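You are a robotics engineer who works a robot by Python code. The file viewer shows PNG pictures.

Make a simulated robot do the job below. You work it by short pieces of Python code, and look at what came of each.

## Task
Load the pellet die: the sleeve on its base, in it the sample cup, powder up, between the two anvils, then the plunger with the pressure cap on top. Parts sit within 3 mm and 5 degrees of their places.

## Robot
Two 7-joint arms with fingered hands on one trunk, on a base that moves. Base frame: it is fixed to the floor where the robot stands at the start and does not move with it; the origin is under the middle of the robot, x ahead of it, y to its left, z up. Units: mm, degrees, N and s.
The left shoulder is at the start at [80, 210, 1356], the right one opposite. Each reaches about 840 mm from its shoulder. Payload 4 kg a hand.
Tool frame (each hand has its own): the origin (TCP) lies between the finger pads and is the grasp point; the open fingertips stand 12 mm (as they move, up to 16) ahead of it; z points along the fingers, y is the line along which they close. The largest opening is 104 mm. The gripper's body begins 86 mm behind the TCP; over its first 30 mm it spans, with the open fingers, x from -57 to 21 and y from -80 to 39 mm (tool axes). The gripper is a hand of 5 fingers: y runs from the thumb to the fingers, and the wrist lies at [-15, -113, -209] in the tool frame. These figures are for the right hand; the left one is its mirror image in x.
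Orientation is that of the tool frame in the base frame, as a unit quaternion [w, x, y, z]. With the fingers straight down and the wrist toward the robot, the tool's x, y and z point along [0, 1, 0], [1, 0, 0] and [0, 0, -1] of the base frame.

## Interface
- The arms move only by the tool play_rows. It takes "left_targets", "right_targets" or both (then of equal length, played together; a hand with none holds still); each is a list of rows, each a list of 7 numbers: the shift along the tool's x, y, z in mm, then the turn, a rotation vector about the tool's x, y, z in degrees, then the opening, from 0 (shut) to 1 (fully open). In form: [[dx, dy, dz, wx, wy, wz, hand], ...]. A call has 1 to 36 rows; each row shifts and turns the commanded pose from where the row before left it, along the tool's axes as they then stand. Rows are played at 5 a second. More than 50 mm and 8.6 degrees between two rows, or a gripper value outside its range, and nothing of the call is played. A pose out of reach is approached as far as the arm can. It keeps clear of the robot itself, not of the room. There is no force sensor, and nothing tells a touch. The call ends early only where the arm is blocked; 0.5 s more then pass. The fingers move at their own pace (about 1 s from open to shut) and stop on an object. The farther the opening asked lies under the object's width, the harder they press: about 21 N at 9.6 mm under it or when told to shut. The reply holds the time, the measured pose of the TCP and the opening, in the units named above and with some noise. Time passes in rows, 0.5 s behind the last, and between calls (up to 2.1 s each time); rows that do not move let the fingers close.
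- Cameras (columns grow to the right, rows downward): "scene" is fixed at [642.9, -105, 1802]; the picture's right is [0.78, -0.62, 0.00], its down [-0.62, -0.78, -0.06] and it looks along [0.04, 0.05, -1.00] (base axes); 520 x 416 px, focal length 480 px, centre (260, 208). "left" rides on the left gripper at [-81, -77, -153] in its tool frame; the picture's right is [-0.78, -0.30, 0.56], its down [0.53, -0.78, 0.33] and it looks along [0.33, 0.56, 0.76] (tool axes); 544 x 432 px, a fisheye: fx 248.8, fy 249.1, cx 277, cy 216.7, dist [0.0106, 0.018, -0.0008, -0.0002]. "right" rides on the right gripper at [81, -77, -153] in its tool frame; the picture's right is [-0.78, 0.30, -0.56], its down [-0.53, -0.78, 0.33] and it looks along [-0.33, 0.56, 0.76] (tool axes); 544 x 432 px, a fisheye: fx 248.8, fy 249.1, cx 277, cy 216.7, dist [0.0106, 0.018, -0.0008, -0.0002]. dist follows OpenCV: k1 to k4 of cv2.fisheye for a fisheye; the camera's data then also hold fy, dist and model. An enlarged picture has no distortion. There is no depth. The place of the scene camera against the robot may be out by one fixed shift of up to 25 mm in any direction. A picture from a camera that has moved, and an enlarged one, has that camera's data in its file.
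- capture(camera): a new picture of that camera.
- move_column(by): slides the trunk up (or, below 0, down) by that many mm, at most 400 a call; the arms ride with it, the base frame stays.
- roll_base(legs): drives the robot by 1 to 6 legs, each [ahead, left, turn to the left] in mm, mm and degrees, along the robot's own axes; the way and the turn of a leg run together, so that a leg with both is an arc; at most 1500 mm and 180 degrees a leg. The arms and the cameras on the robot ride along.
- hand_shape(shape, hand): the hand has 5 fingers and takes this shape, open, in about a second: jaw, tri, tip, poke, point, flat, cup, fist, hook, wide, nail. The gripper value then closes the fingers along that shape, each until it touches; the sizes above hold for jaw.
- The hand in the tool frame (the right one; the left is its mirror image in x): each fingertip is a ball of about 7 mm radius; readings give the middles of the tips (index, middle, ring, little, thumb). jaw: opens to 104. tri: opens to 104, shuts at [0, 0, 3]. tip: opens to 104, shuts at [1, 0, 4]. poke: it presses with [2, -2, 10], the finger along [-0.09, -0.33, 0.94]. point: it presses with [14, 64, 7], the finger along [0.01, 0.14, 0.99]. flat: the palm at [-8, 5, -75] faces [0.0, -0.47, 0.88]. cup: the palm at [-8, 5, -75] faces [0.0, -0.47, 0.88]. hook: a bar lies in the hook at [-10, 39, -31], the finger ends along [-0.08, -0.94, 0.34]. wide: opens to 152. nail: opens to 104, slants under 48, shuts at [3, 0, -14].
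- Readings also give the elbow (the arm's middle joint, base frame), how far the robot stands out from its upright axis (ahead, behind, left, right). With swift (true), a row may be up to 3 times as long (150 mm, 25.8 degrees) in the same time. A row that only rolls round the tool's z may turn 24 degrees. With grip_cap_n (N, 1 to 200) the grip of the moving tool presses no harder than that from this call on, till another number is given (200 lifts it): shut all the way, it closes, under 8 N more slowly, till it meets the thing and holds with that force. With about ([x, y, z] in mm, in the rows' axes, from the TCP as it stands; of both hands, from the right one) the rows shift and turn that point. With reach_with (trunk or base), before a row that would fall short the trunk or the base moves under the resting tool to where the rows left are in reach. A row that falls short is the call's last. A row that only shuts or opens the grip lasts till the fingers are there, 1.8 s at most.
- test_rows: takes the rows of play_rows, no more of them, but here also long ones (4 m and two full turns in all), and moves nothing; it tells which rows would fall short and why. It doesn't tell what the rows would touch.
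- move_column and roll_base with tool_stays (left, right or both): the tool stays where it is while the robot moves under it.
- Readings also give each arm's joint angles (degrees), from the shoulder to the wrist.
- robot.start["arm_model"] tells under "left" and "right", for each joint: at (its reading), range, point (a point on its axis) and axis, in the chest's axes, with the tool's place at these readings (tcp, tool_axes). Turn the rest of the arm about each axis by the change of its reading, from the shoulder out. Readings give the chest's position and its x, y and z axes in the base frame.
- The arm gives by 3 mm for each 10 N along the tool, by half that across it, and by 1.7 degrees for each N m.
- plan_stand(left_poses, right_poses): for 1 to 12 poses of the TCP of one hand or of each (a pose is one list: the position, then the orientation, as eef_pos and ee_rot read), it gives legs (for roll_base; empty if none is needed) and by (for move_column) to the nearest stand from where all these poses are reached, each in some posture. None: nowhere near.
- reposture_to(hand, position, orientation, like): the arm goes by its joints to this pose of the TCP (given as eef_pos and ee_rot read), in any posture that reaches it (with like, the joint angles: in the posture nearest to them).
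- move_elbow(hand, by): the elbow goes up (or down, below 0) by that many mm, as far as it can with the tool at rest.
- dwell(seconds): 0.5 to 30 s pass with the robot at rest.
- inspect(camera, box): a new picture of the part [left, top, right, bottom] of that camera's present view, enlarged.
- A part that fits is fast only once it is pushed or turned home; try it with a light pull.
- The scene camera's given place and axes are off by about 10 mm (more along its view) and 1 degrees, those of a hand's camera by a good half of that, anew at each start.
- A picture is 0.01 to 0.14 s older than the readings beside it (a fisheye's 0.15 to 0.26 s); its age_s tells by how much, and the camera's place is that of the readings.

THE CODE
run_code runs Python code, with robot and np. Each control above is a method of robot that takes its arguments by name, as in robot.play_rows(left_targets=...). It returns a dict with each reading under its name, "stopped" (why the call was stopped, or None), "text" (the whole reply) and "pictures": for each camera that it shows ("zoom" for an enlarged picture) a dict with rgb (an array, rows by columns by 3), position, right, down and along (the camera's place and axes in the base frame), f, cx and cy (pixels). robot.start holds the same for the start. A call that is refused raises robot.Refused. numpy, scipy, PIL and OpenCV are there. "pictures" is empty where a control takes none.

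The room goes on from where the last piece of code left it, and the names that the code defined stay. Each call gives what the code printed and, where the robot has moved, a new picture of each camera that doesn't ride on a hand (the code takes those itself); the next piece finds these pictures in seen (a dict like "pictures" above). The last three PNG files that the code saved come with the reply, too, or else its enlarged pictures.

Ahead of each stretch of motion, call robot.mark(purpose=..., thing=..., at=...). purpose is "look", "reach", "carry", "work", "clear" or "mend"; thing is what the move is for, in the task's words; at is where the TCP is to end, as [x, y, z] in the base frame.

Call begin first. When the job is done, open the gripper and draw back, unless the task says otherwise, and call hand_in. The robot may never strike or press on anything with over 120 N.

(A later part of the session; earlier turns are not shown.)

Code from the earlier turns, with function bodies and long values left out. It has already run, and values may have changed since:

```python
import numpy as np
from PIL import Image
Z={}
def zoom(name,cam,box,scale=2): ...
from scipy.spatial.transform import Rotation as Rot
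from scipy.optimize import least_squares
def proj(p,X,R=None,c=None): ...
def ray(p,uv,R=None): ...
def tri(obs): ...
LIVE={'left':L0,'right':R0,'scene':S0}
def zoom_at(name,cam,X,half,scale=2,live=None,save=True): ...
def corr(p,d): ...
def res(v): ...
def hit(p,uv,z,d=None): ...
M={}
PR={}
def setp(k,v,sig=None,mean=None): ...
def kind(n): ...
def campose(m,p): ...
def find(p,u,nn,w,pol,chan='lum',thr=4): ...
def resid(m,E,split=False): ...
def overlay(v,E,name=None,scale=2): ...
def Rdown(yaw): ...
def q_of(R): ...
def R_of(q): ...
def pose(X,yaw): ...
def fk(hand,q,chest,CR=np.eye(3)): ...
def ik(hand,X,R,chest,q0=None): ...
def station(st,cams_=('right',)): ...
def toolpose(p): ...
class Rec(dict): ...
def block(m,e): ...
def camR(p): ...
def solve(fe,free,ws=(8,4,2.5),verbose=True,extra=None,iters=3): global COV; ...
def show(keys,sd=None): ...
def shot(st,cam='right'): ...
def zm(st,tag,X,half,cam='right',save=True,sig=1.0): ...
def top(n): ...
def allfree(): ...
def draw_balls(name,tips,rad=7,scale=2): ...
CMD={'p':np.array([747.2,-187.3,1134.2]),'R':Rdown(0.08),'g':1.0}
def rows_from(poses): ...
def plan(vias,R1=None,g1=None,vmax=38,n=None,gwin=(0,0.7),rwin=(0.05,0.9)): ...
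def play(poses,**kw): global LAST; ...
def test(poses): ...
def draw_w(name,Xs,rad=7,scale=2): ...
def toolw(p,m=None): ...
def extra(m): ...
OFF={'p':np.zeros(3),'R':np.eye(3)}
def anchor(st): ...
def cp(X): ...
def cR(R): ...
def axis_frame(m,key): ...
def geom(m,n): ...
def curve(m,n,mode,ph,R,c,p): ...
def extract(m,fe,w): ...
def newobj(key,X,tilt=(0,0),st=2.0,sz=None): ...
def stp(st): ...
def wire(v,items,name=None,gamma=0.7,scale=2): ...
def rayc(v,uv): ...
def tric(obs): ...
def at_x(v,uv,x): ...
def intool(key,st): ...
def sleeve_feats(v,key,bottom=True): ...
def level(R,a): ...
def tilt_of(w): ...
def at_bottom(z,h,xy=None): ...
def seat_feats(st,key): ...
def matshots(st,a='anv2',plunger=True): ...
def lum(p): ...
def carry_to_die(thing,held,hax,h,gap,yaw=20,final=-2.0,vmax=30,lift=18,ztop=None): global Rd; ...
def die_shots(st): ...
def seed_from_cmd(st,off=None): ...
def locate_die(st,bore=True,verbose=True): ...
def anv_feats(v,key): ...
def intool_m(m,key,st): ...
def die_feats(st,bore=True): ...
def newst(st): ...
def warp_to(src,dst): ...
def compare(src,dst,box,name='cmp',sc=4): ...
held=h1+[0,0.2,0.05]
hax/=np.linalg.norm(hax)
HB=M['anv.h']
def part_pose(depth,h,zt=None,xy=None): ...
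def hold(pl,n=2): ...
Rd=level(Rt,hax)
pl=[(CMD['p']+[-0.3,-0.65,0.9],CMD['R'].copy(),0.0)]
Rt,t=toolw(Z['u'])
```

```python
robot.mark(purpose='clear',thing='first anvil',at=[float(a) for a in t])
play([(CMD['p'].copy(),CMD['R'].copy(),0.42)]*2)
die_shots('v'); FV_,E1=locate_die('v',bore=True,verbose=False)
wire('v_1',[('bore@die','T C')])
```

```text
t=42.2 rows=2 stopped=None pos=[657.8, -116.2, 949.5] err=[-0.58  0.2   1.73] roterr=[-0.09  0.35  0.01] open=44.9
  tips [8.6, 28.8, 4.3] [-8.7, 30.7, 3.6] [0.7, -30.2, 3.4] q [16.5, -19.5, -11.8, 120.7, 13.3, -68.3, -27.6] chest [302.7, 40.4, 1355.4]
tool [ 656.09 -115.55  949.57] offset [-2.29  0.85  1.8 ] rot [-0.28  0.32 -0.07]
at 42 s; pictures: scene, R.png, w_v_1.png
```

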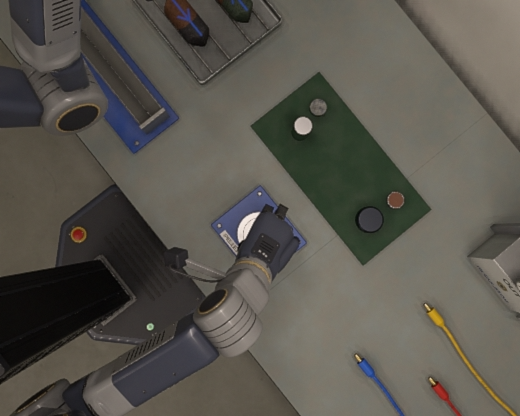

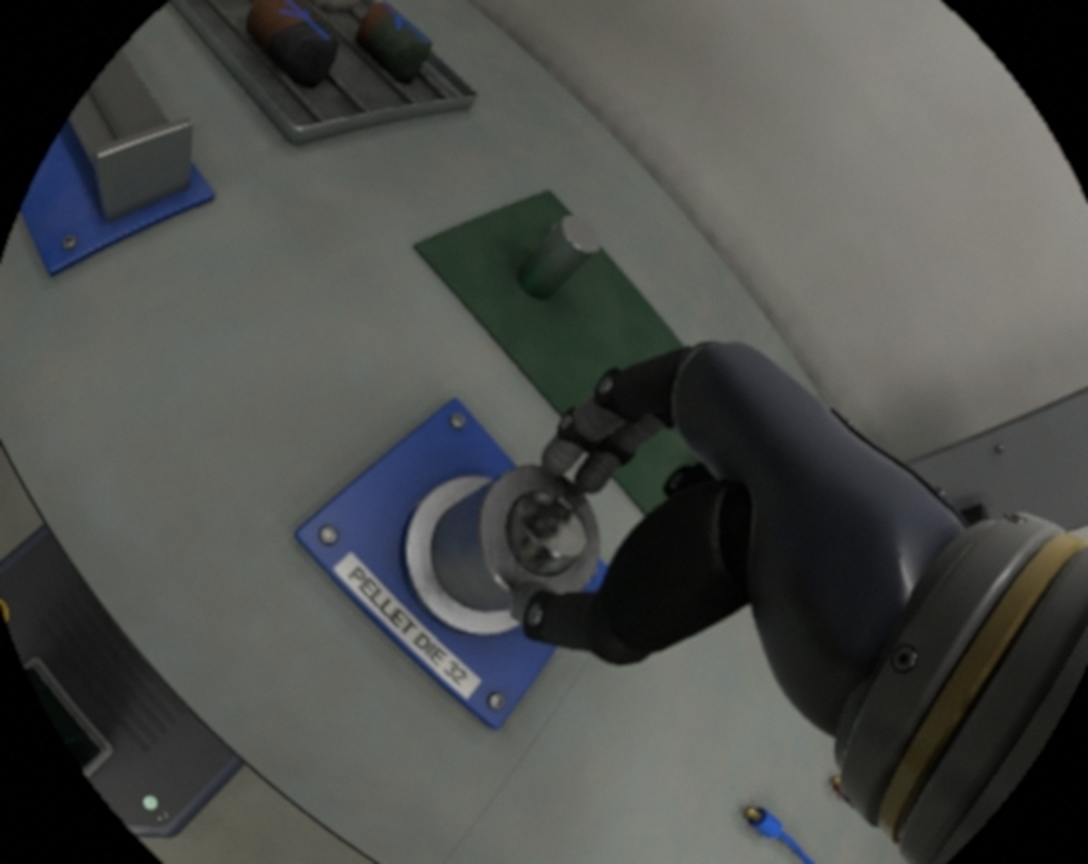

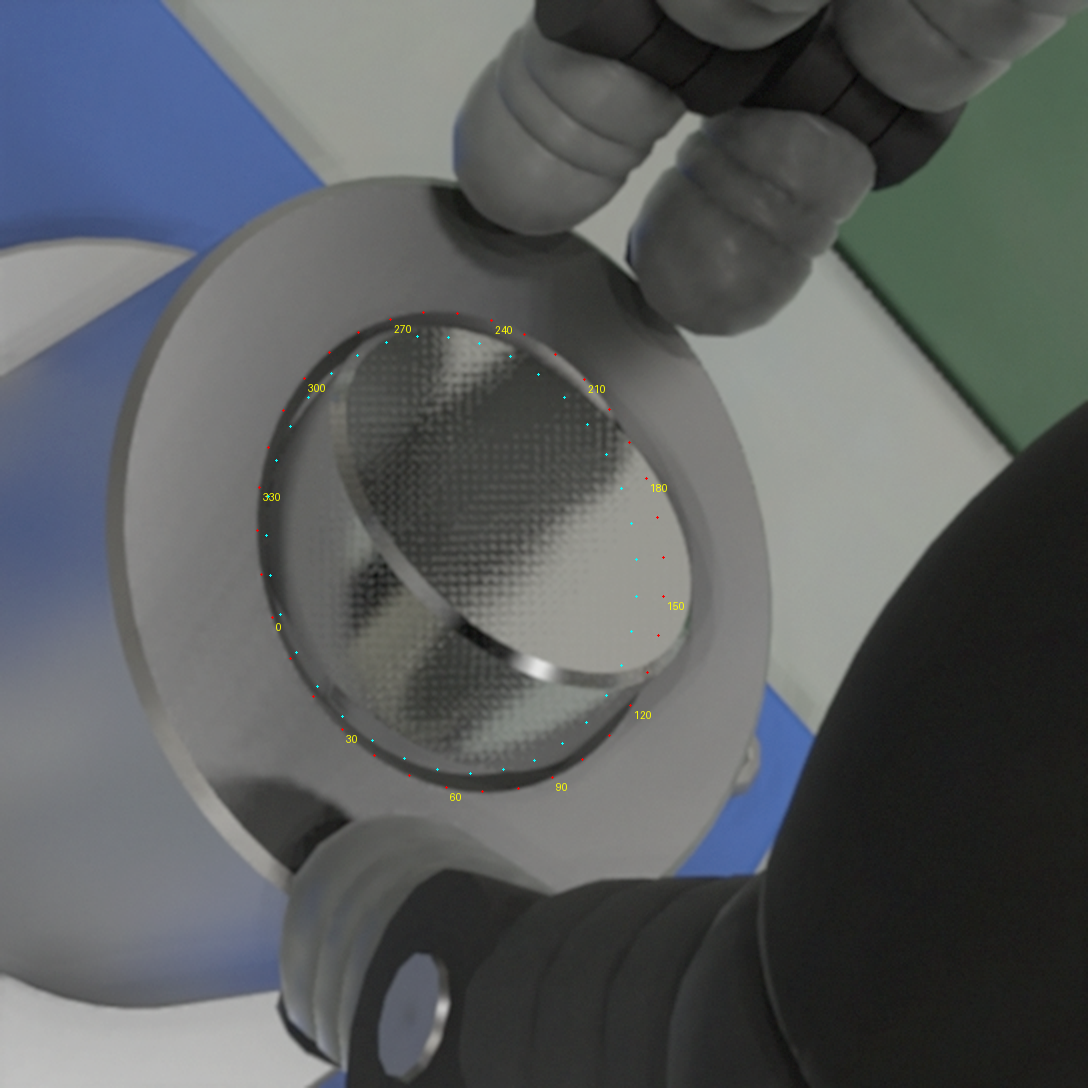

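```python
zm('v','3',top('bore@die')+[0,0,2],30,sig=2,save=False)
Rt,t=toolw(Z['v']); yv=Rt[:,1]
ko=newobj('#a5',top('bore@die')+[3,1,5],tilt=tilt_of(np.array([yv[0]*.33,yv[1]*.33,.94])),st=30)
# hand-picked points of the top rim (2x picture v_1): outer edge
pp=np.array([(331,410),(340,470),(375,550),(420,600),(480,648),(540,677),(600,688),(650,678),(688,635),(690,560),(665,490),(630,443),(585,395),(520,352),(460,329),(400,328),(352,355)])/2
def f(v):
    m=dict(M); m.update(zip(ko,v)); ph=np.radians(np.arange(0,360,1.)); u,nn=curve(m,'anv#a5','H',ph,*campose(m,Z['v_1']),Z['v_1'])
    i=np.linalg.norm(pp[:,None]-u[None],axis=2).argmin(1); return ((pp-u[i])*nn[i]).sum(1)
s=least_squares(f,[M[k] for k in ko],x_scale=1.0,diff_step=1e-6); M.update(zip(ko,s.x)); print(s.fun); show(ko)
X,Q=axis_frame(M,'#a5'); print('rel bore',X-top('bore@die'),'axis',Q[:,2],'tilt',np.degrees(np.arccos(Q[2,2])),'dir',np.degrees(np.arctan2(Q[1,2],Q[0,2])))
wire('v_3',[('anv#a5','T C B'),('bore@die','T C')])
Image.fromarray(Z['v_3']['rgb']).resize((1088,1088),Image.LANCZOS).point(lambda a:int(255*(a/255)**0.7)).save('v3.png')
```

```text
[-0.3  -0.86  1.34  0.18  0.04 -0.31 -0.47  0.07  0.3   0.16  0.49 -0.92 -0.25 -0.41  0.77  0.29 -0.12]
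#a5.x=657.98, #a5.y=-113.30, #a5.z=946.12, #a5.tx=-12.19, #a5.ty=22.65
rel bore [1.12 1.88 8.32] axis [0.38 0.21 0.9 ] tilt 25.72479816641625 dir 28.279621865042483
at 42 s; pictures: w_v_3.png, v3.png
```

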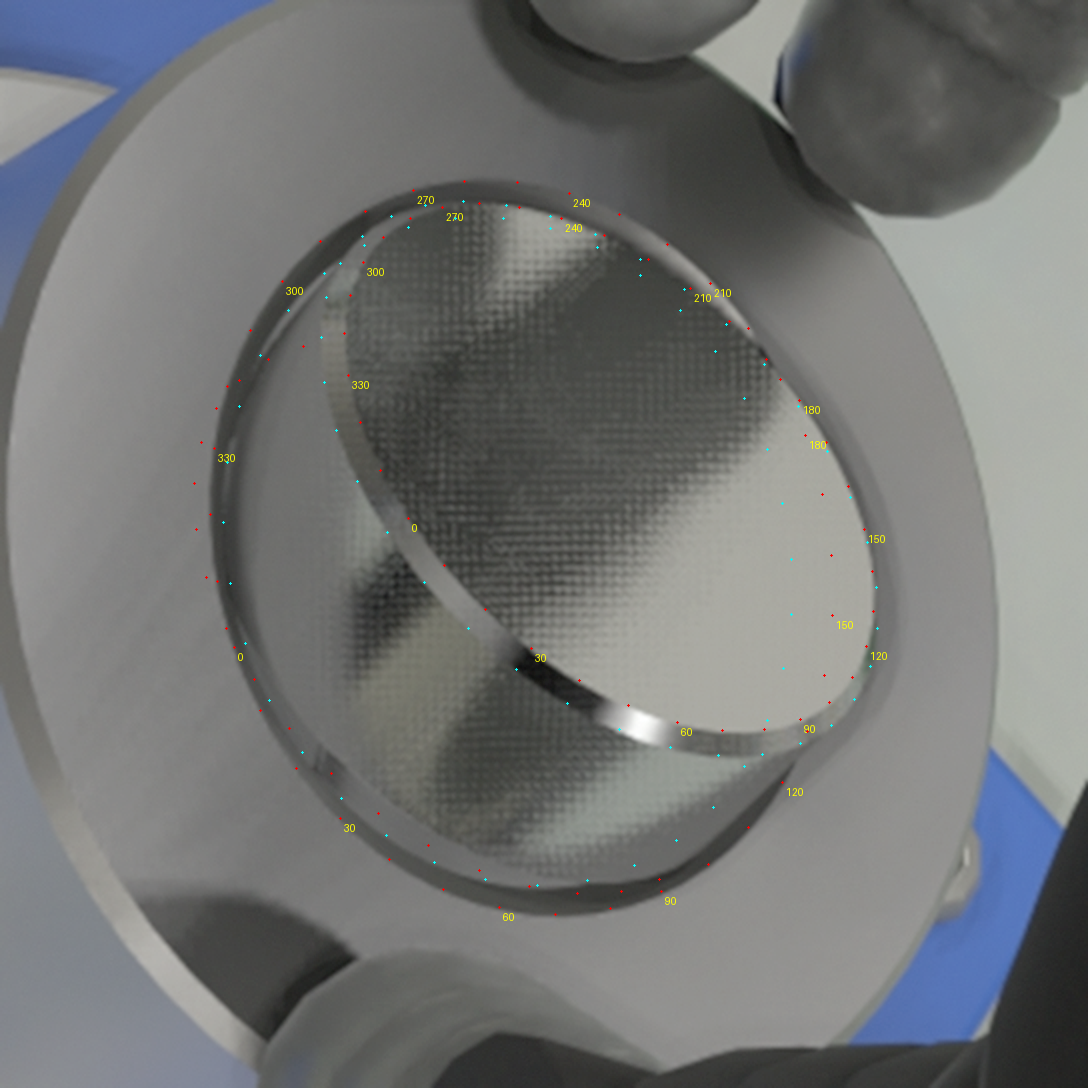

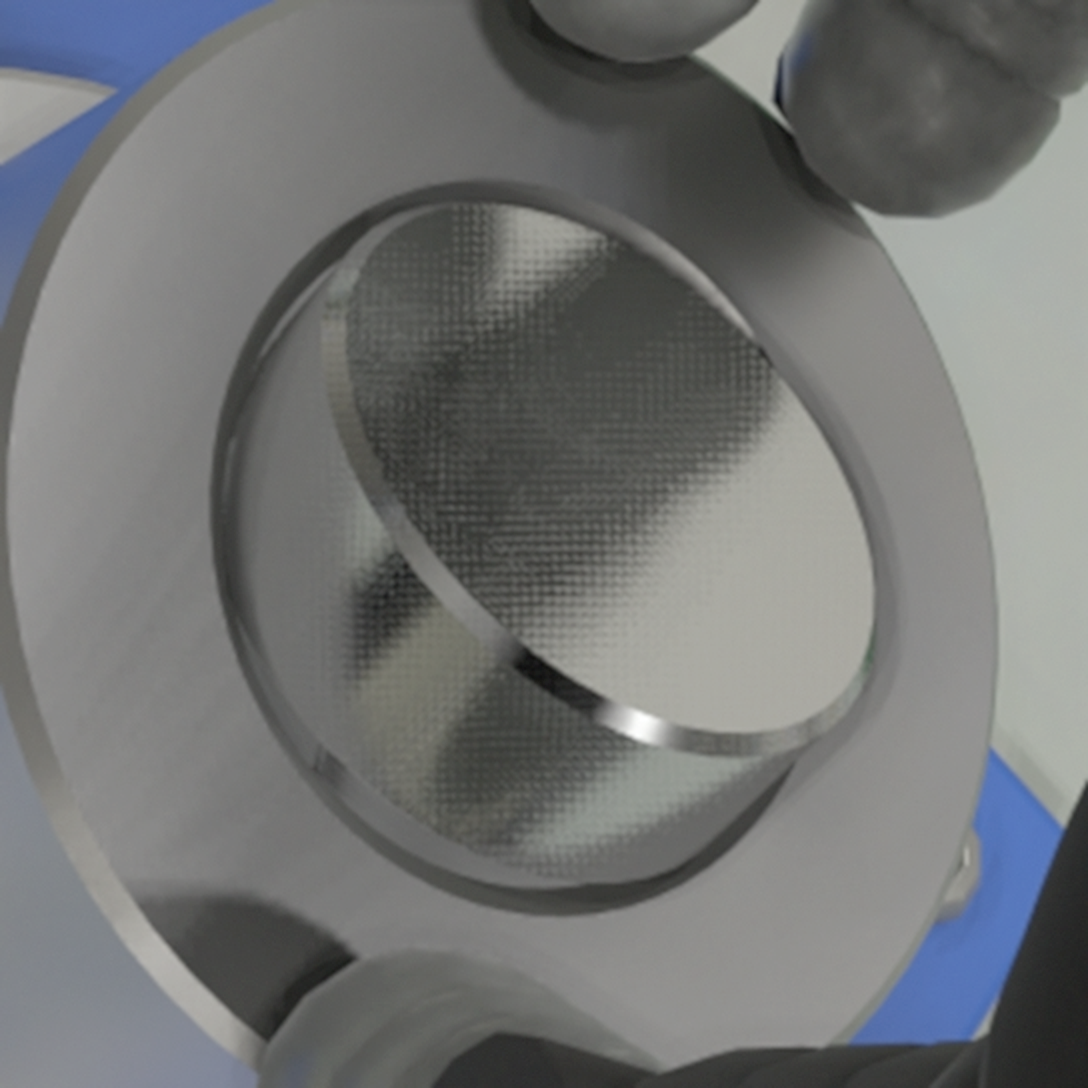

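```python
pT=np.array([(346,330),(352,395),(380,465),(420,532),(470,596),(530,650),(600,698),(680,728),(760,733),(825,712),(862,665),(875,600),(864,525),(835,455),(790,390),(730,325),(670,275),(610,237),(540,210),(470,203),(400,222),(362,265)])/2
pC=np.array([(322,330),(330,400),(357,475),(400,548),(450,612),(510,667),(590,720),(670,750),(750,757),(815,738)])/2
pB=np.array([(345,783),(400,836),(470,873),(540,886)])/2
def f(v,lat=1):
    m=dict(M); m.update(zip(ko,v)); ph=np.radians(np.arange(0,360,0.5)); r=[]
    for pp,mode in((pT,'T'),(pC,'C'),(pB,'B')):
        u,nn=curve(m,'anv#a5',mode,ph,*campose(m,Z['v_3']),Z['v_3']); i=np.linalg.norm(pp[:,None]-u[None],axis=2).argmin(1); r+=list(((pp-u[i])*nn[i]).sum(1)*(0.3 if mode=='B' else 1))
    X,Q=axis_frame(m,'#a5'); a=Q[:,2]; l=np.array([-a[1],a[0],0]); l/=np.linalg.norm(l)
    return np.r_[r,lat*(X-top('bore@die'))@l/0.2]
for lat in(0,1):
    s=least_squares(f,[M[k] for k in ko],args=(lat,),x_scale=1.0,diff_step=1e-7); M.update(zip(ko,s.x)); print(s.fun)
    X,Q=axis_frame(M,'#a5'); a=Q[:,2]; dirv=np.array([a[0],a[1],0]); dirv/=np.linalg.norm(dirv); e=dirv*a[2]-np.array([0,0,np.hypot(a[0],a[1])])
    print('rel bore',X-top('bore@die'),'tilt',np.degrees(np.arccos(Q[2,2])),'dir',np.degrees(np.arctan2(Q[1,2],Q[0,2])))
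    for nm,P_ in dict(low_top=X+e*15.9,low_bot=X+e*15.9-a*12.3,high_top=X-e*15.9,high_bot=X-e*15.9-a*12.3).items():
        d=P_-top('bore@die'); print('  ',nm,round(d@dirv,2),round(d[2],2))
wire('v_3',[('anv#a5','T C B')])
```

```text
[ 0.07  0.69 -0.51 -0.67  0.44  0.41  1.52  0.79 -0.32  0.75  0.23  0.32  0.81  0.94 -0.41 -1.07 -0.81  0.06  0.28 -0.17  0.73  0.16  0.15 -0.56 -0.75 -0.77
  0.23  0.23  0.48 -0.34 -1.22 -1.14 -0.64  0.53  0.37 -0.93  0.  ]
rel bore [0.61 2.07 9.08] tilt 25.522675528085287 dir 27.024822922365658
   low_top 15.84 2.23
   low_bot 10.54 -8.87
   high_top -12.86 15.93
   high_bot -18.16 4.83
[ 0.96  1.02 -0.61 -1.02 -0.02 -0.01  1.28  0.92  0.33  1.8   1.15  0.77  0.84  0.72 -0.74 -1.36 -0.93  0.22  0.88  1.01  2.43  1.71  1.2  -0.09 -0.72 -1.01
 -0.11 -0.08  0.37 -0.1  -0.49 -0.03 -0.24  0.95  0.82 -0.44  3.78]
rel bore [1.47 1.63 7.73] tilt 25.1364951430818 dir 27.85786900599507
   low_top 16.46 0.98
   low_bot 11.24 -10.16
   high_top -12.33 14.48
   high_bot -17.55 3.35
at 42 s; pictures: w_v_3.png
```

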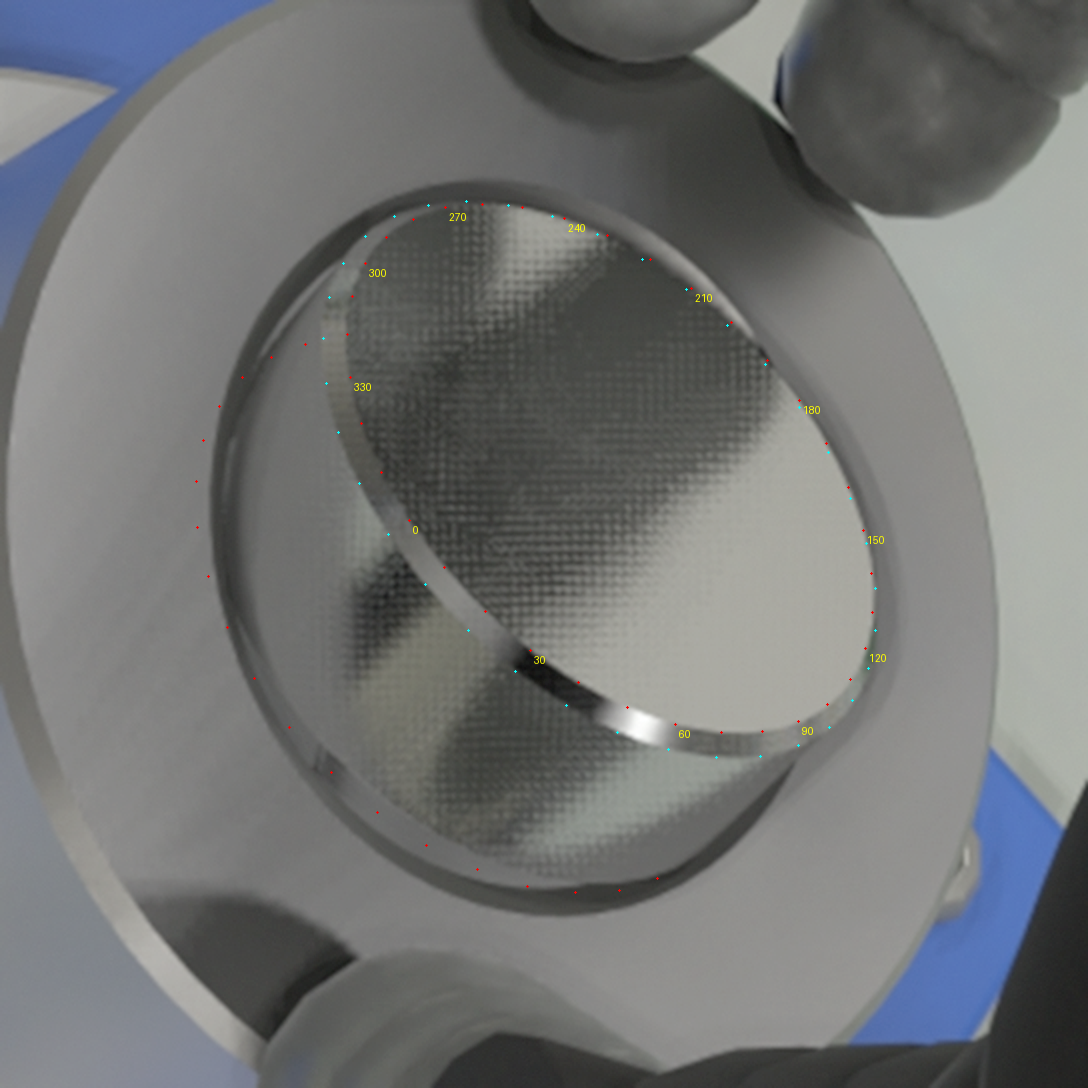

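```python
TH=np.array([0.2,-29.8,3.1]); uu=np.array([np.cos(np.radians(28)),np.sin(np.radians(28)),0]); B0=top('bore@die')
Rv,tv=toolw(Z['v'])
def thumb_at(x,z): return B0+uu*x+[0,0,z]-Rv@TH
print('now',(Rv@TH+tv-B0))
robot.mark(purpose='mend',thing='first anvil',at=[float(a) for a in thumb_at(-13,12)])
pl=plan([cp(thumb_at(-28,21)),cp(thumb_at(-18,28)),cp(thumb_at(-8,27))],n=6)
play(hold(pl,2))
die_shots('w'); FW_,E1=locate_die('w',bore=False,verbose=True)
Rt,t=toolw(Z['w']); d=Rt@TH+t-B0; print('thumb',d@uu,np.cross(uu,d)[2],d[2])
zm('w','3',B0+[0,0,8],36,sig=2,save=False); wire('w_3',[('anv#a5','T C B'),('bore@die','T C')])
```

```text
now [-28.85 -10.36   8.61]
t=44.0 rows=8 stopped=None pos=[679.7, -109.6, 967.6] err=[-0.47  0.2   1.44] roterr=[-0.16  0.26  0.01] open=44.9
  tips [8.6, 28.8, 4.3] [-9.2, 29.5, 3.8] [0.7, -30.2, 3.4] q [15.5, -12.9, -14.3, 120.1, 11.4, -73.2, -22.4] chest [302.7, 40.4, 1355.4]
w_2:disc:T n=55 -0.08/0.19 | w_m:mat:DC n=50 -0.03/0.10 | w_2:sleeve@die:S- n=25 -0.19/0.18 | w_2:sleeve@die:S+ n=25 -0.03/0.05 | w_1:sleeve@die:T n=38 0.01/0.11 | w_1:sleeve@die:C n=4 -0.39/0.45 | w_2:sleeve@die:B n=33 0.10/0.12 | 
tool [ 678.94 -108.73  967.47] offset [-1.23  1.06  1.31] rot [-0.28  0.31 -0.07]
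thumb -6.959696867609947 -0.31409800789819897 26.502209005036093
at 44 s; pictures: scene, R.png, w_w_3.png
```

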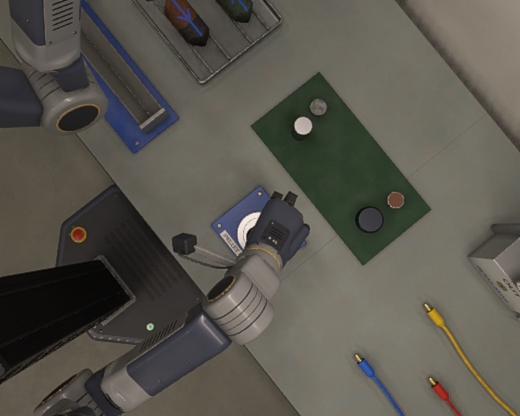

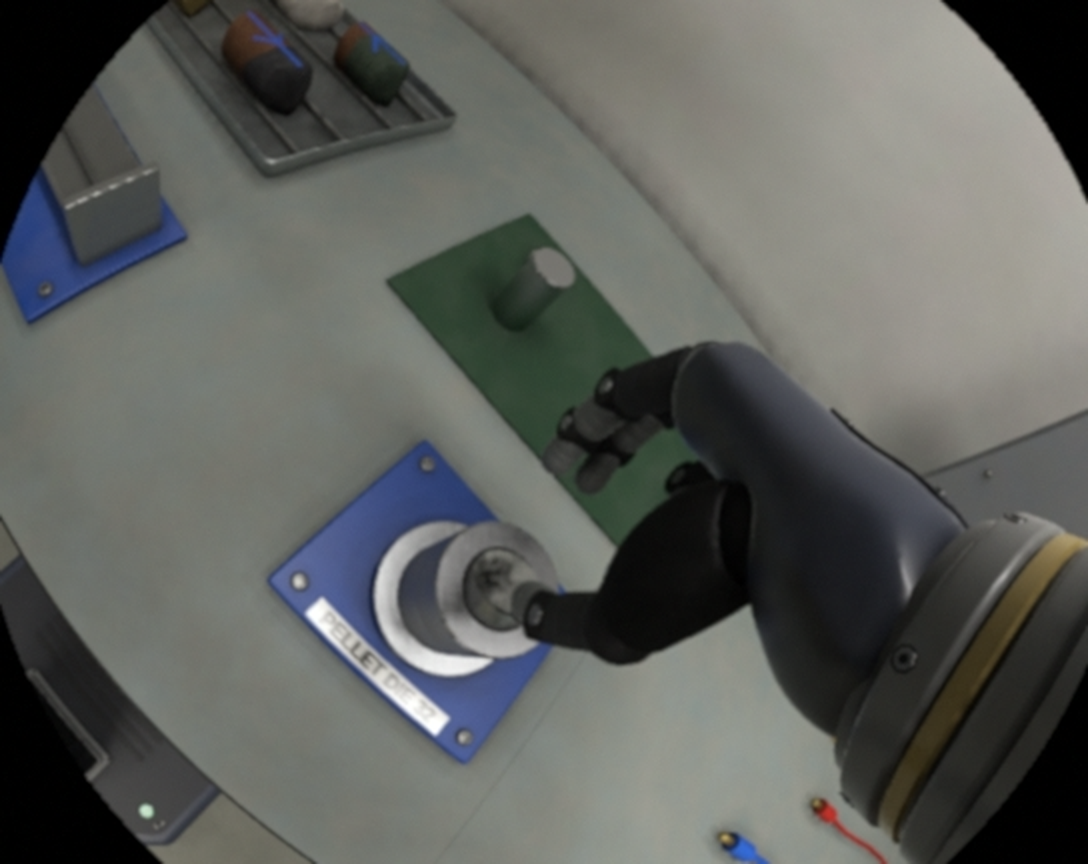

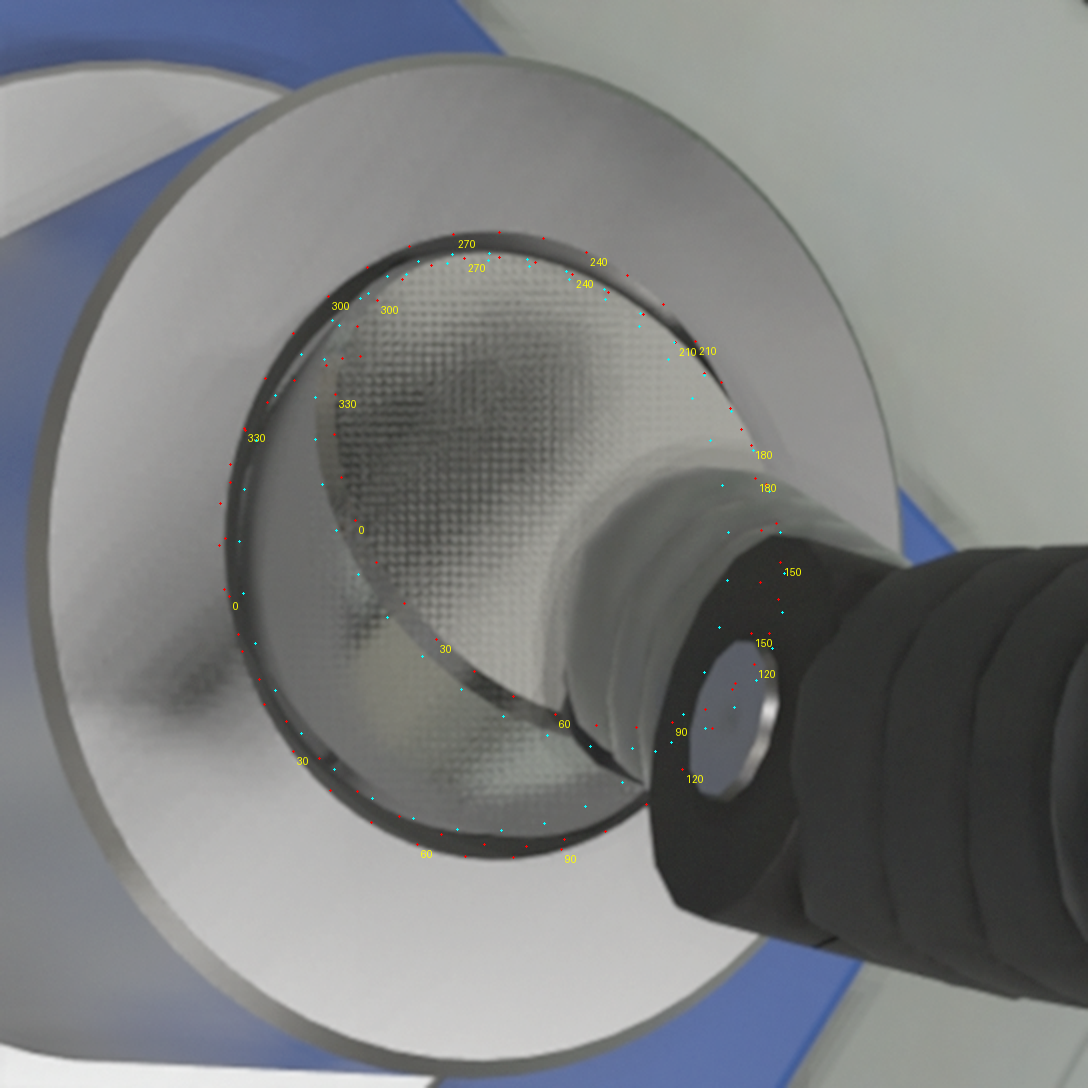

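```python
Rv=Rt
robot.mark(purpose='mend',thing='first anvil',at=[float(a) for a in thumb_at(-12.5,14)])
pl=[(cp(thumb_at(x,z)),CMD['R'].copy(),0.42) for x,z in [(-7.7,24.3),(-8.5,22),(-9.8,20),(-11.3,18),(-12.3,16),(-12.6,14)]]
play(hold(pl,2))
die_shots('x'); FX_,E1=locate_die('x',bore=False,verbose=False)
Rt,t=toolw(Z['x']); d=Rt@TH+t-B0; print('thumb',d@uu,np.cross(uu,d)[2],d[2])
zm('x','3',B0+[0,0,4],36,sig=2,save=False); wire('x_3',[('bore@die','T C')])
```

```text
t=45.7 rows=8 stopped=None pos=[673.1, -111.2, 954.1] err=[-1.94  0.97  0.44] roterr=[-0.06  0.19  0.01] open=44.7
  tips [8.6, 28.8, 4.3] [-9.2, 29.5, 3.8] [0.7, -30.2, 3.4] q [15.7, -15.2, -13.4, 119.0, 12.0, -70.3, -24.3] chest [302.8, 40.4, 1355.4]
tool [ 672.66 -110.74  954.55] offset [-2.38  1.43  0.89] rot [-0.26  0.26 -0.15]
thumb -13.43890944367285 0.9047963557794576 13.56011111766486
at 46 s; pictures: scene, R.png, w_x_3.png
```

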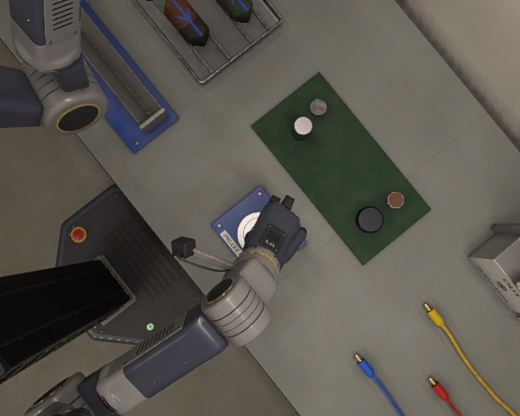

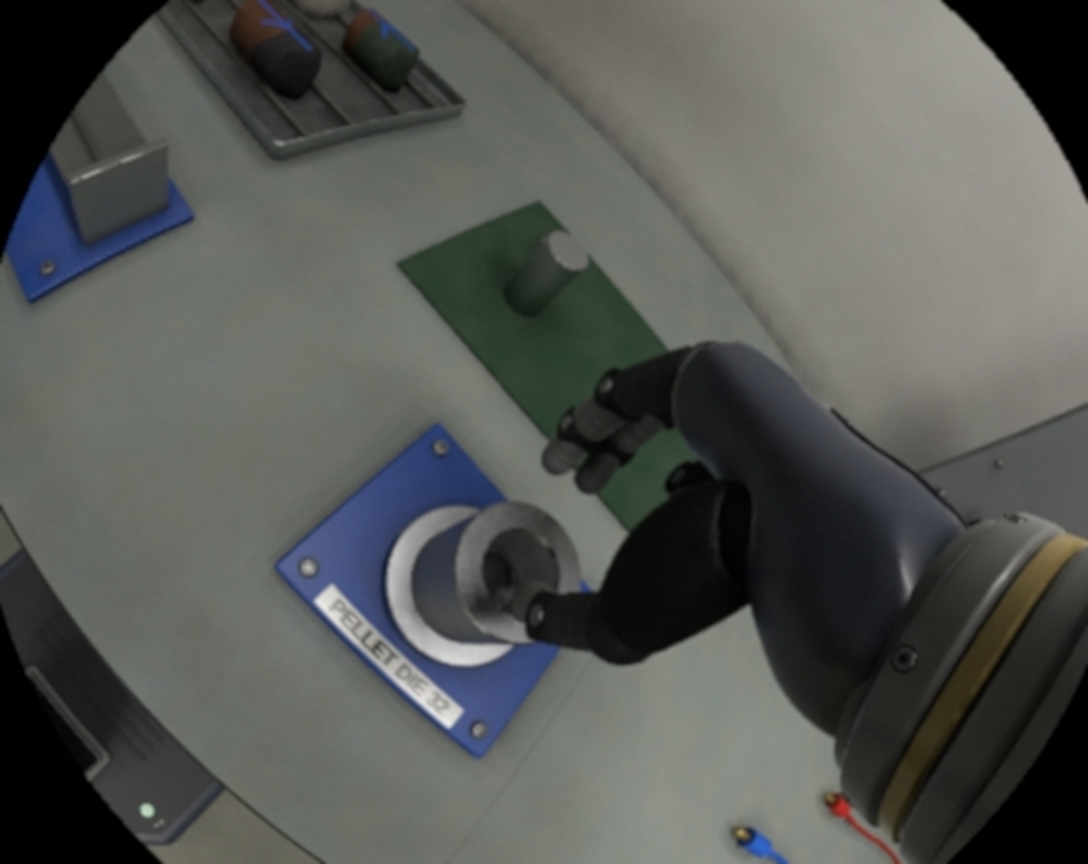

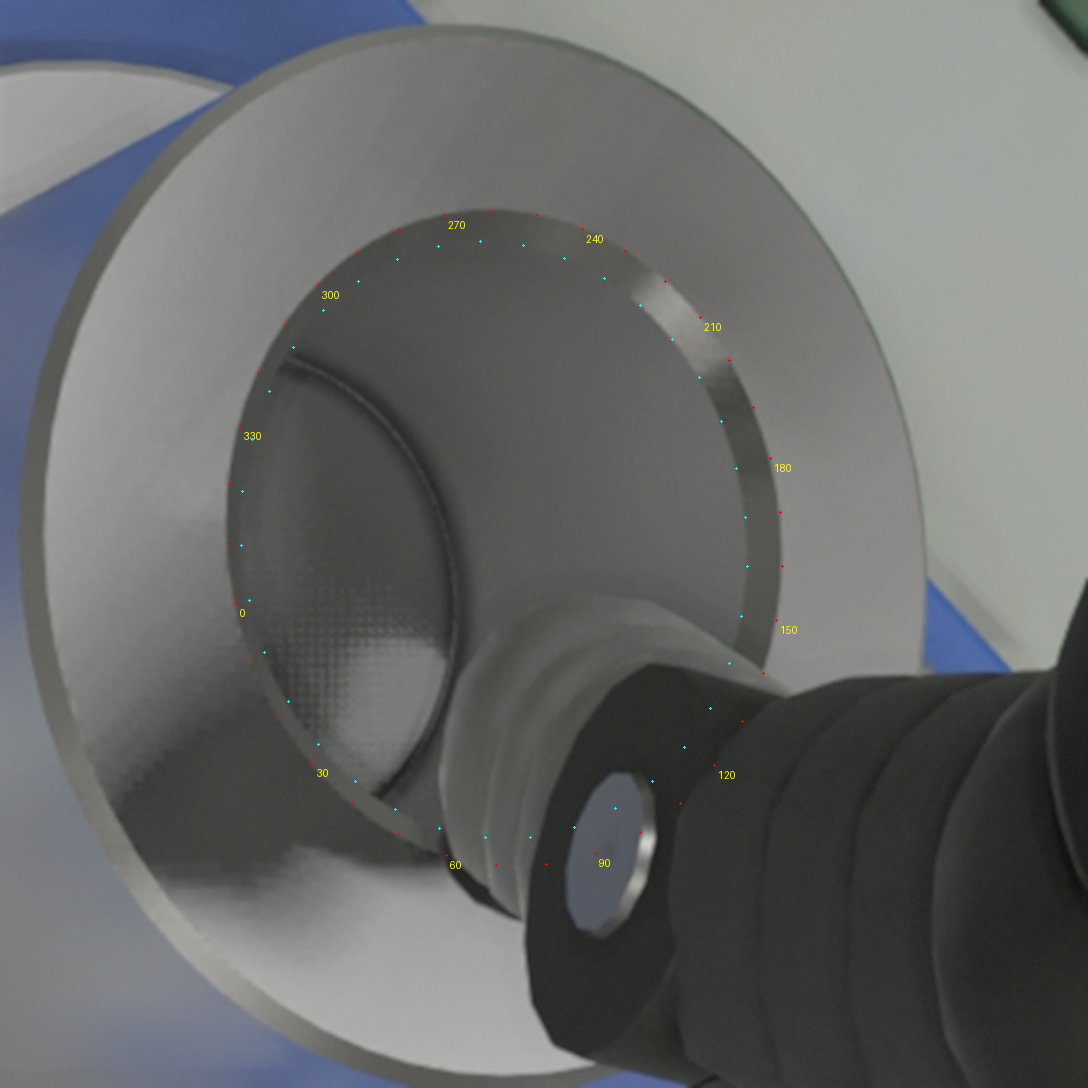

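```python
def fit_pts(key,obs,free,part='anv',extra_r=None):
    def f(v):
        m=dict(M); m.update(zip(free,v)); ph=np.radians(np.arange(0,360,0.5)); r=[]
        for view,mode,pp in obs:
            pp=np.array(pp)/2; u,nn=curve(m,part+key,mode,ph,*campose(m,Z[view]),Z[view]); i=np.linalg.norm(pp[:,None]-u[None],axis=2).argmin(1); r+=list(((pp-u[i])*nn[i]).sum(1))
        return np.r_[r,extra_r(m) if extra_r else []]
    s=least_squares(f,[M[k] for k in free],diff_step=1e-7); M.update(zip(free,s.x)); return s.fun
k6=newobj('#a6',[B0[0],B0[1],901],st=1)
print(fit_pts('#a6',[('x_3','T',[(290,360),(340,384),(390,428),(425,485),(447,550),(454,620),(444,690),(420,745),(385,788)])],['#a6.z']),M['#a6.z'],'expected',M['boss.z']+12.4)
save=(M['anv.r'],M['anv.c'])
Z['w_3']['sig']=2
for v in('v','w'):
    F=[(v+'_3','sleeve@die','T',-1,{'arc':[(-100,10),(50,95)],'step':3,'thr':2}),(v+'_3','bore@die','T',1,{'arc':[(-100,20),(45,110)],'step':3,'thr':2})]+die_feats(v,False)
    solve(F,stp(v),ws=(3,2.5),verbose=False); print(toolw(Z[v])[1])
F=[('v_3','anv#a5','T',-1,{'arc':[(125,178),(232,250)],'step':2}),('v_3','anv#a5','T',0,{'arc':[(-40,100)],'step':2,'thr':2}),('v_3','anv#a5','C',0,{'arc':[(-10,80)],'step':2,'thr':2}),
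   ('w_3','anv#a5','T',-1,{'arc':[(195,280)],'step':2}),('w_3','anv#a5','T',0,{'arc':[(-30,60)],'step':2,'thr':2})]
ko=[f'#a5.{a}' for a in('x','y','z','tx','ty')]
for k in ko: PR.pop(k,None)
E,sd=solve(F,ko+['anv.r'],ws=(5,3,2.5)); show(ko+['anv.r'],sd)
X,Q=axis_frame(M,'#a5'); d=X-B0; print('top centre',d@uu,np.cross(uu,d)[2],d[2],'tilt',np.degrees(np.arccos(Q[2,2])))
overlay('w_3',E); overlay('v_3',E); M['anv.r'],M['anv.c']=save
```

```text
[ 4.23  2.59  0.97 -1.08 -1.72 -1.3  -0.33 -0.21 -1.13] 902.9484282493279 expected 901.116156146647
[ 656.16 -115.53  949.48]
[ 678.97 -108.74  967.54]
v_3:anv#a5:T n=36 -0.08/0.10 | v_3:anv#a5:T n=69 -0.04/0.15 | v_3:anv#a5:C n=44 -0.00/0.19 | w_3:anv#a5:T n=43 0.07/0.11 | w_3:anv#a5:T n=39 -0.04/0.39 | 
#a5.x=659.22±0.13, #a5.y=-113.85±0.08, #a5.z=944.19±0.22, #a5.tx=-11.89±0.16, #a5.ty=22.58±0.20, anv.r=16.01±0.05
top centre 2.69866634340074 0.0673544995512998 6.386986791324489 tilt 25.522814097087824
at 46 s; pictures: ov_w_3.png, ov_v_3.png
```

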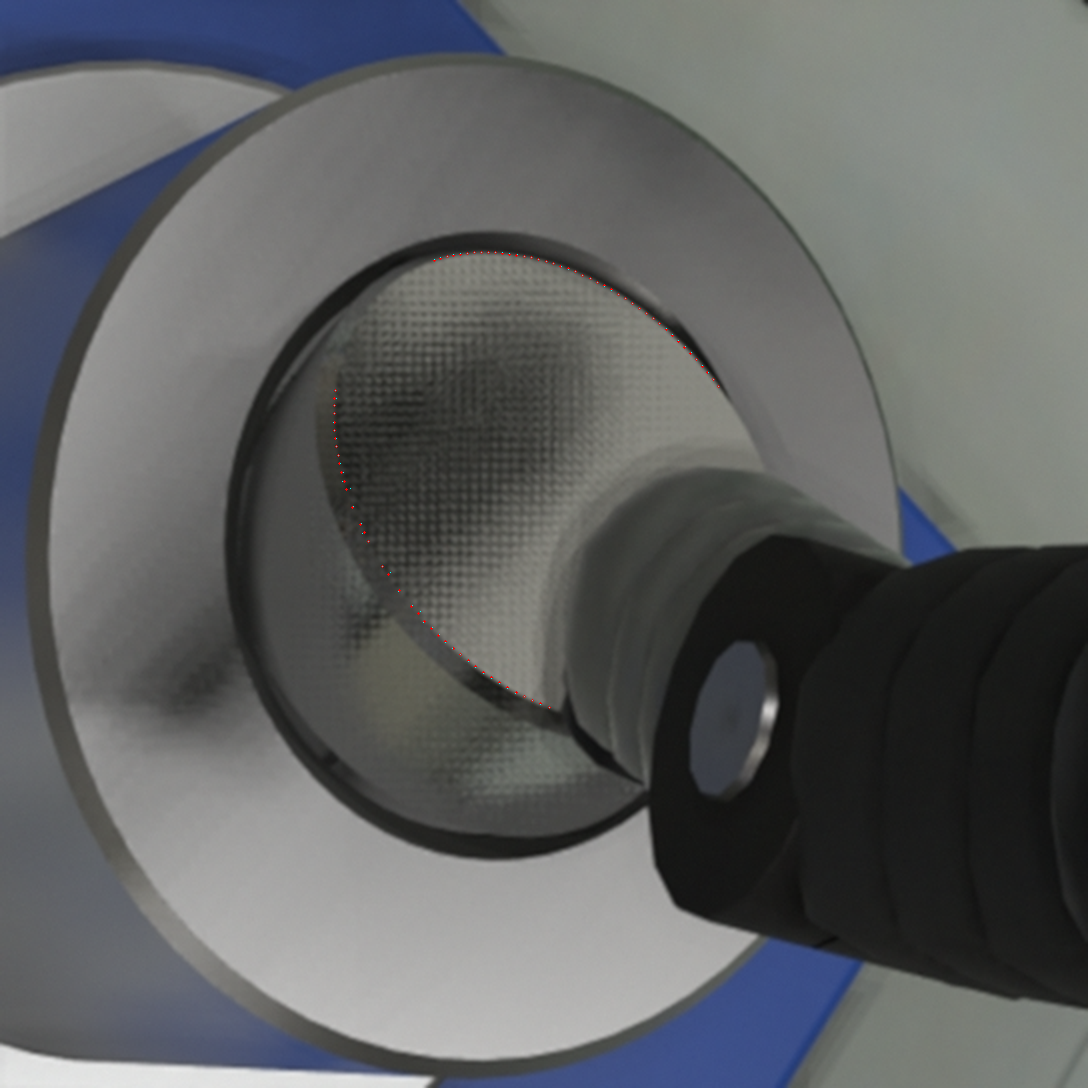

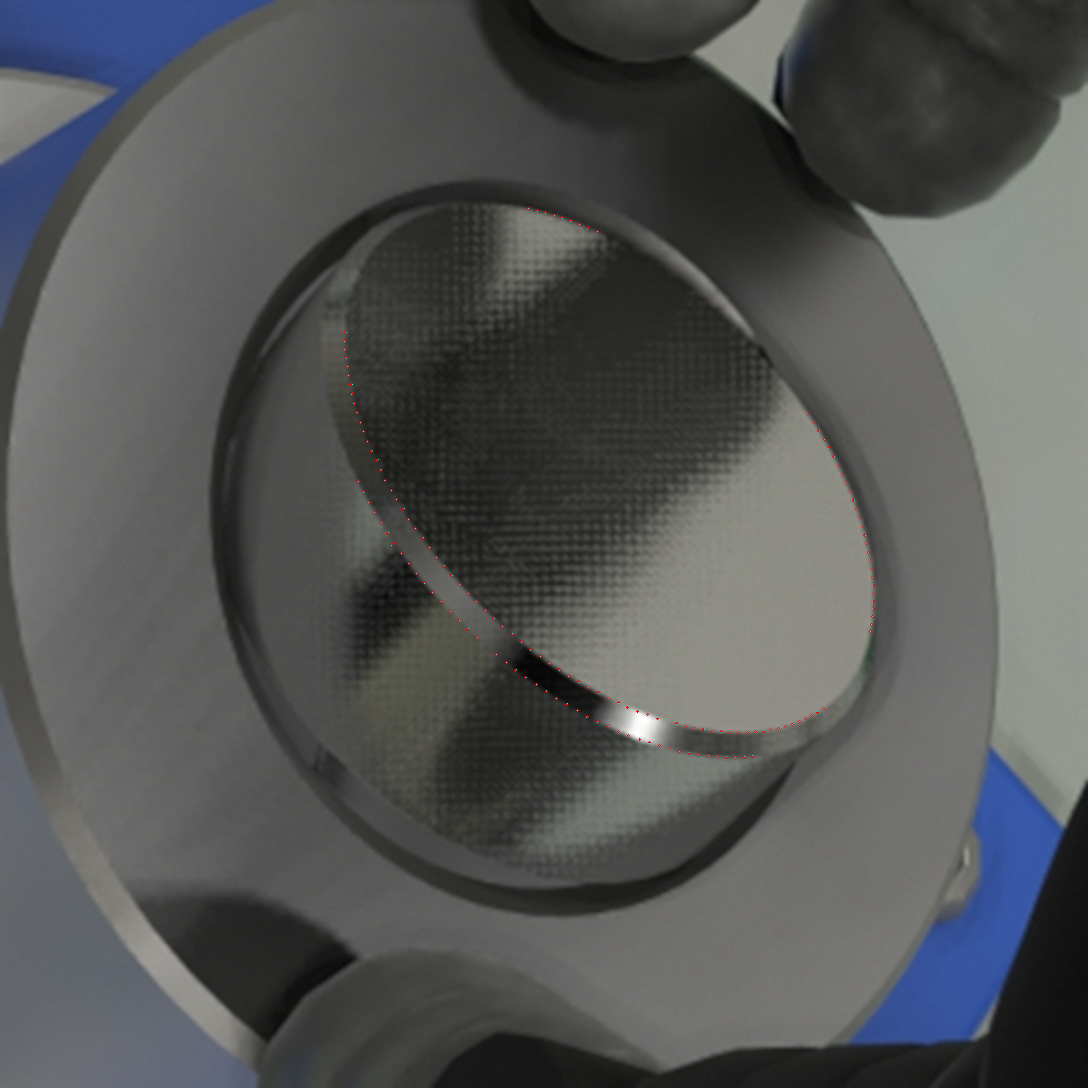

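```python
M['anv.r']=16.0; M['anv.h']=12.35
OFF['p']=np.array([-0.8,1.3,-0.1]); OFF['R']=Rot.from_rotvec(np.radians([0,0.05,-0.05])).as_matrix()
c_=top('cup'); Rg=Rdown(45); tgt=np.array([c_[0],c_[1],M['mat.z']+14.6])-Rg@np.array([0,0.5,0])
robot.mark(purpose='reach',thing='sample cup',at=[float(a) for a in tgt])
s0=CMD['p'].copy(); e0=cp(tgt); d=e0-s0
pl=plan([s0+[6,-2,9],s0+d*[.35,.35,0]+[0,0,10],e0-d*[.1,.1,0]+[0,0,48],e0+[0,0,24],e0],cR(Rg),0.44,vmax=32,rwin=(0.1,0.75))
print(np.array([p_[0] for p_ in pl]).round(0).tolist()); test(pl)
```

```text
[[677.0, -113.0, 958.0], [686.0, -116.0, 963.0], [703.0, -124.0, 963.0], [724.0, -136.0, 964.0], [748.0, -149.0, 964.0], [775.0, -163.0, 962.0], [803.0, -177.0, 956.0], [830.0, -191.0, 947.0], [855.0, -203.0, 936.0], [877.0, -215.0, 924.0], [894.0, -224.0, 910.0], [899.0, -226.0, 893.0], [899.0, -226.0, 881.0], [899.0, -226.0, 876.0]]
every row is in reach
right fingertips at the last pose, as now bent (base frame): [[911.0, -198.0, 873.0], [924.0, -211.0, 873.0], [910.0, -248.0, 933.0], [917.0, -256.0, 939.0], [876.0, -246.0, 874.0]]
at 46 s; pictures: scene
```

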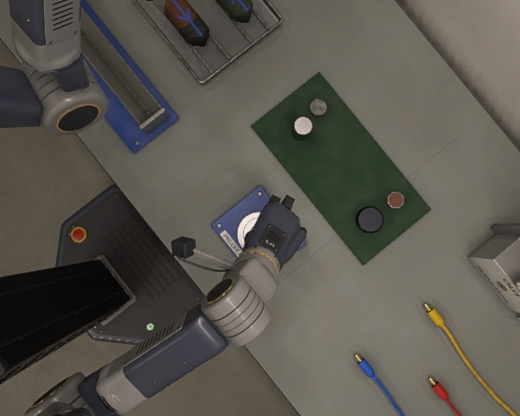

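```python
pl=pl[:-2]+[(e0+[0,0,z],pl[-1][1],0.44) for z in (7,2,0)]
play(hold(pl,2))
p=shot('y'); Image.fromarray(p['rgb']).resize((1088,864),Image.LANCZOS).save('R.png')
zm('y','1',top('cup'),44,sig=1.5,save=False); zm('y','3',top('cap'),56,save=False,sig=1.5)
zm('y','m',[945,-130,861],120,save=False); zm('y','2',(top('plunger')+top('anv2'))/2,40,sig=1.3,save=False)
FY=[('y_1','powder','T',-1,{'chan':'chr'}),('y_m','mat','AD',0,{'n':50,'span':(0.35,0.97)}),('y_2','anv2','H',-1,{'arc':[(140,220)]}),('y_2','plunger','C',-1,{'arc':[(-20,30)],'w':.6})]
seed_from_cmd('y'); solve(FY[:2],stp('y'),ws=(20,10,5),verbose=False); E,sd=solve(FY,stp('y'),ws=(3,2.5)); anchor('y')
Rt,t=toolw(Z['y']); print('cup top in tool',Rt.T@(top('cup')-t),'tcp over mat',t[2]-M['mat.z'])
wire('y_1',[('cup','T C B')])
LIVE['scene']=dict(robot.capture(camera='scene')['pictures']['scene'],cam='scene'); zm('y','S',[657,-115,938],(43,35),cam='scene')
```

```text
t=49.2 rows=17 stopped=None pos=[896.1, -225.3, 878.4] err=[-2.55  0.41  2.1 ] roterr=[ 0.    0.05 -0.23] open=45.6
  tips [9.5, 30.5, 4.2] [-9.2, 29.5, 3.8] [-0.1, -31.2, 3.6] q [20.9, 37.6, -6.2, 45.6, 38.7, -67.2, -70.5] chest [304.5, 39.8, 1355.2]
y_1:powder:T n=72 -0.12/0.16 | y_m:mat:AD n=50 0.06/0.06 | y_2:anv2:H n=16 0.17/0.19 | y_2:plunger:C n=10 0.01/0.08 | 
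tool [ 897.49 -223.48  877.29] offset [-1.17  2.24  0.99] rot [-0.16 -0.09 -0.43]
cup top in tool [-0.9   0.11  5.02] tcp over mat 15.685323467118224
at 49 s; pictures: scene, R.png, w_y_1.png, y_S.png
```

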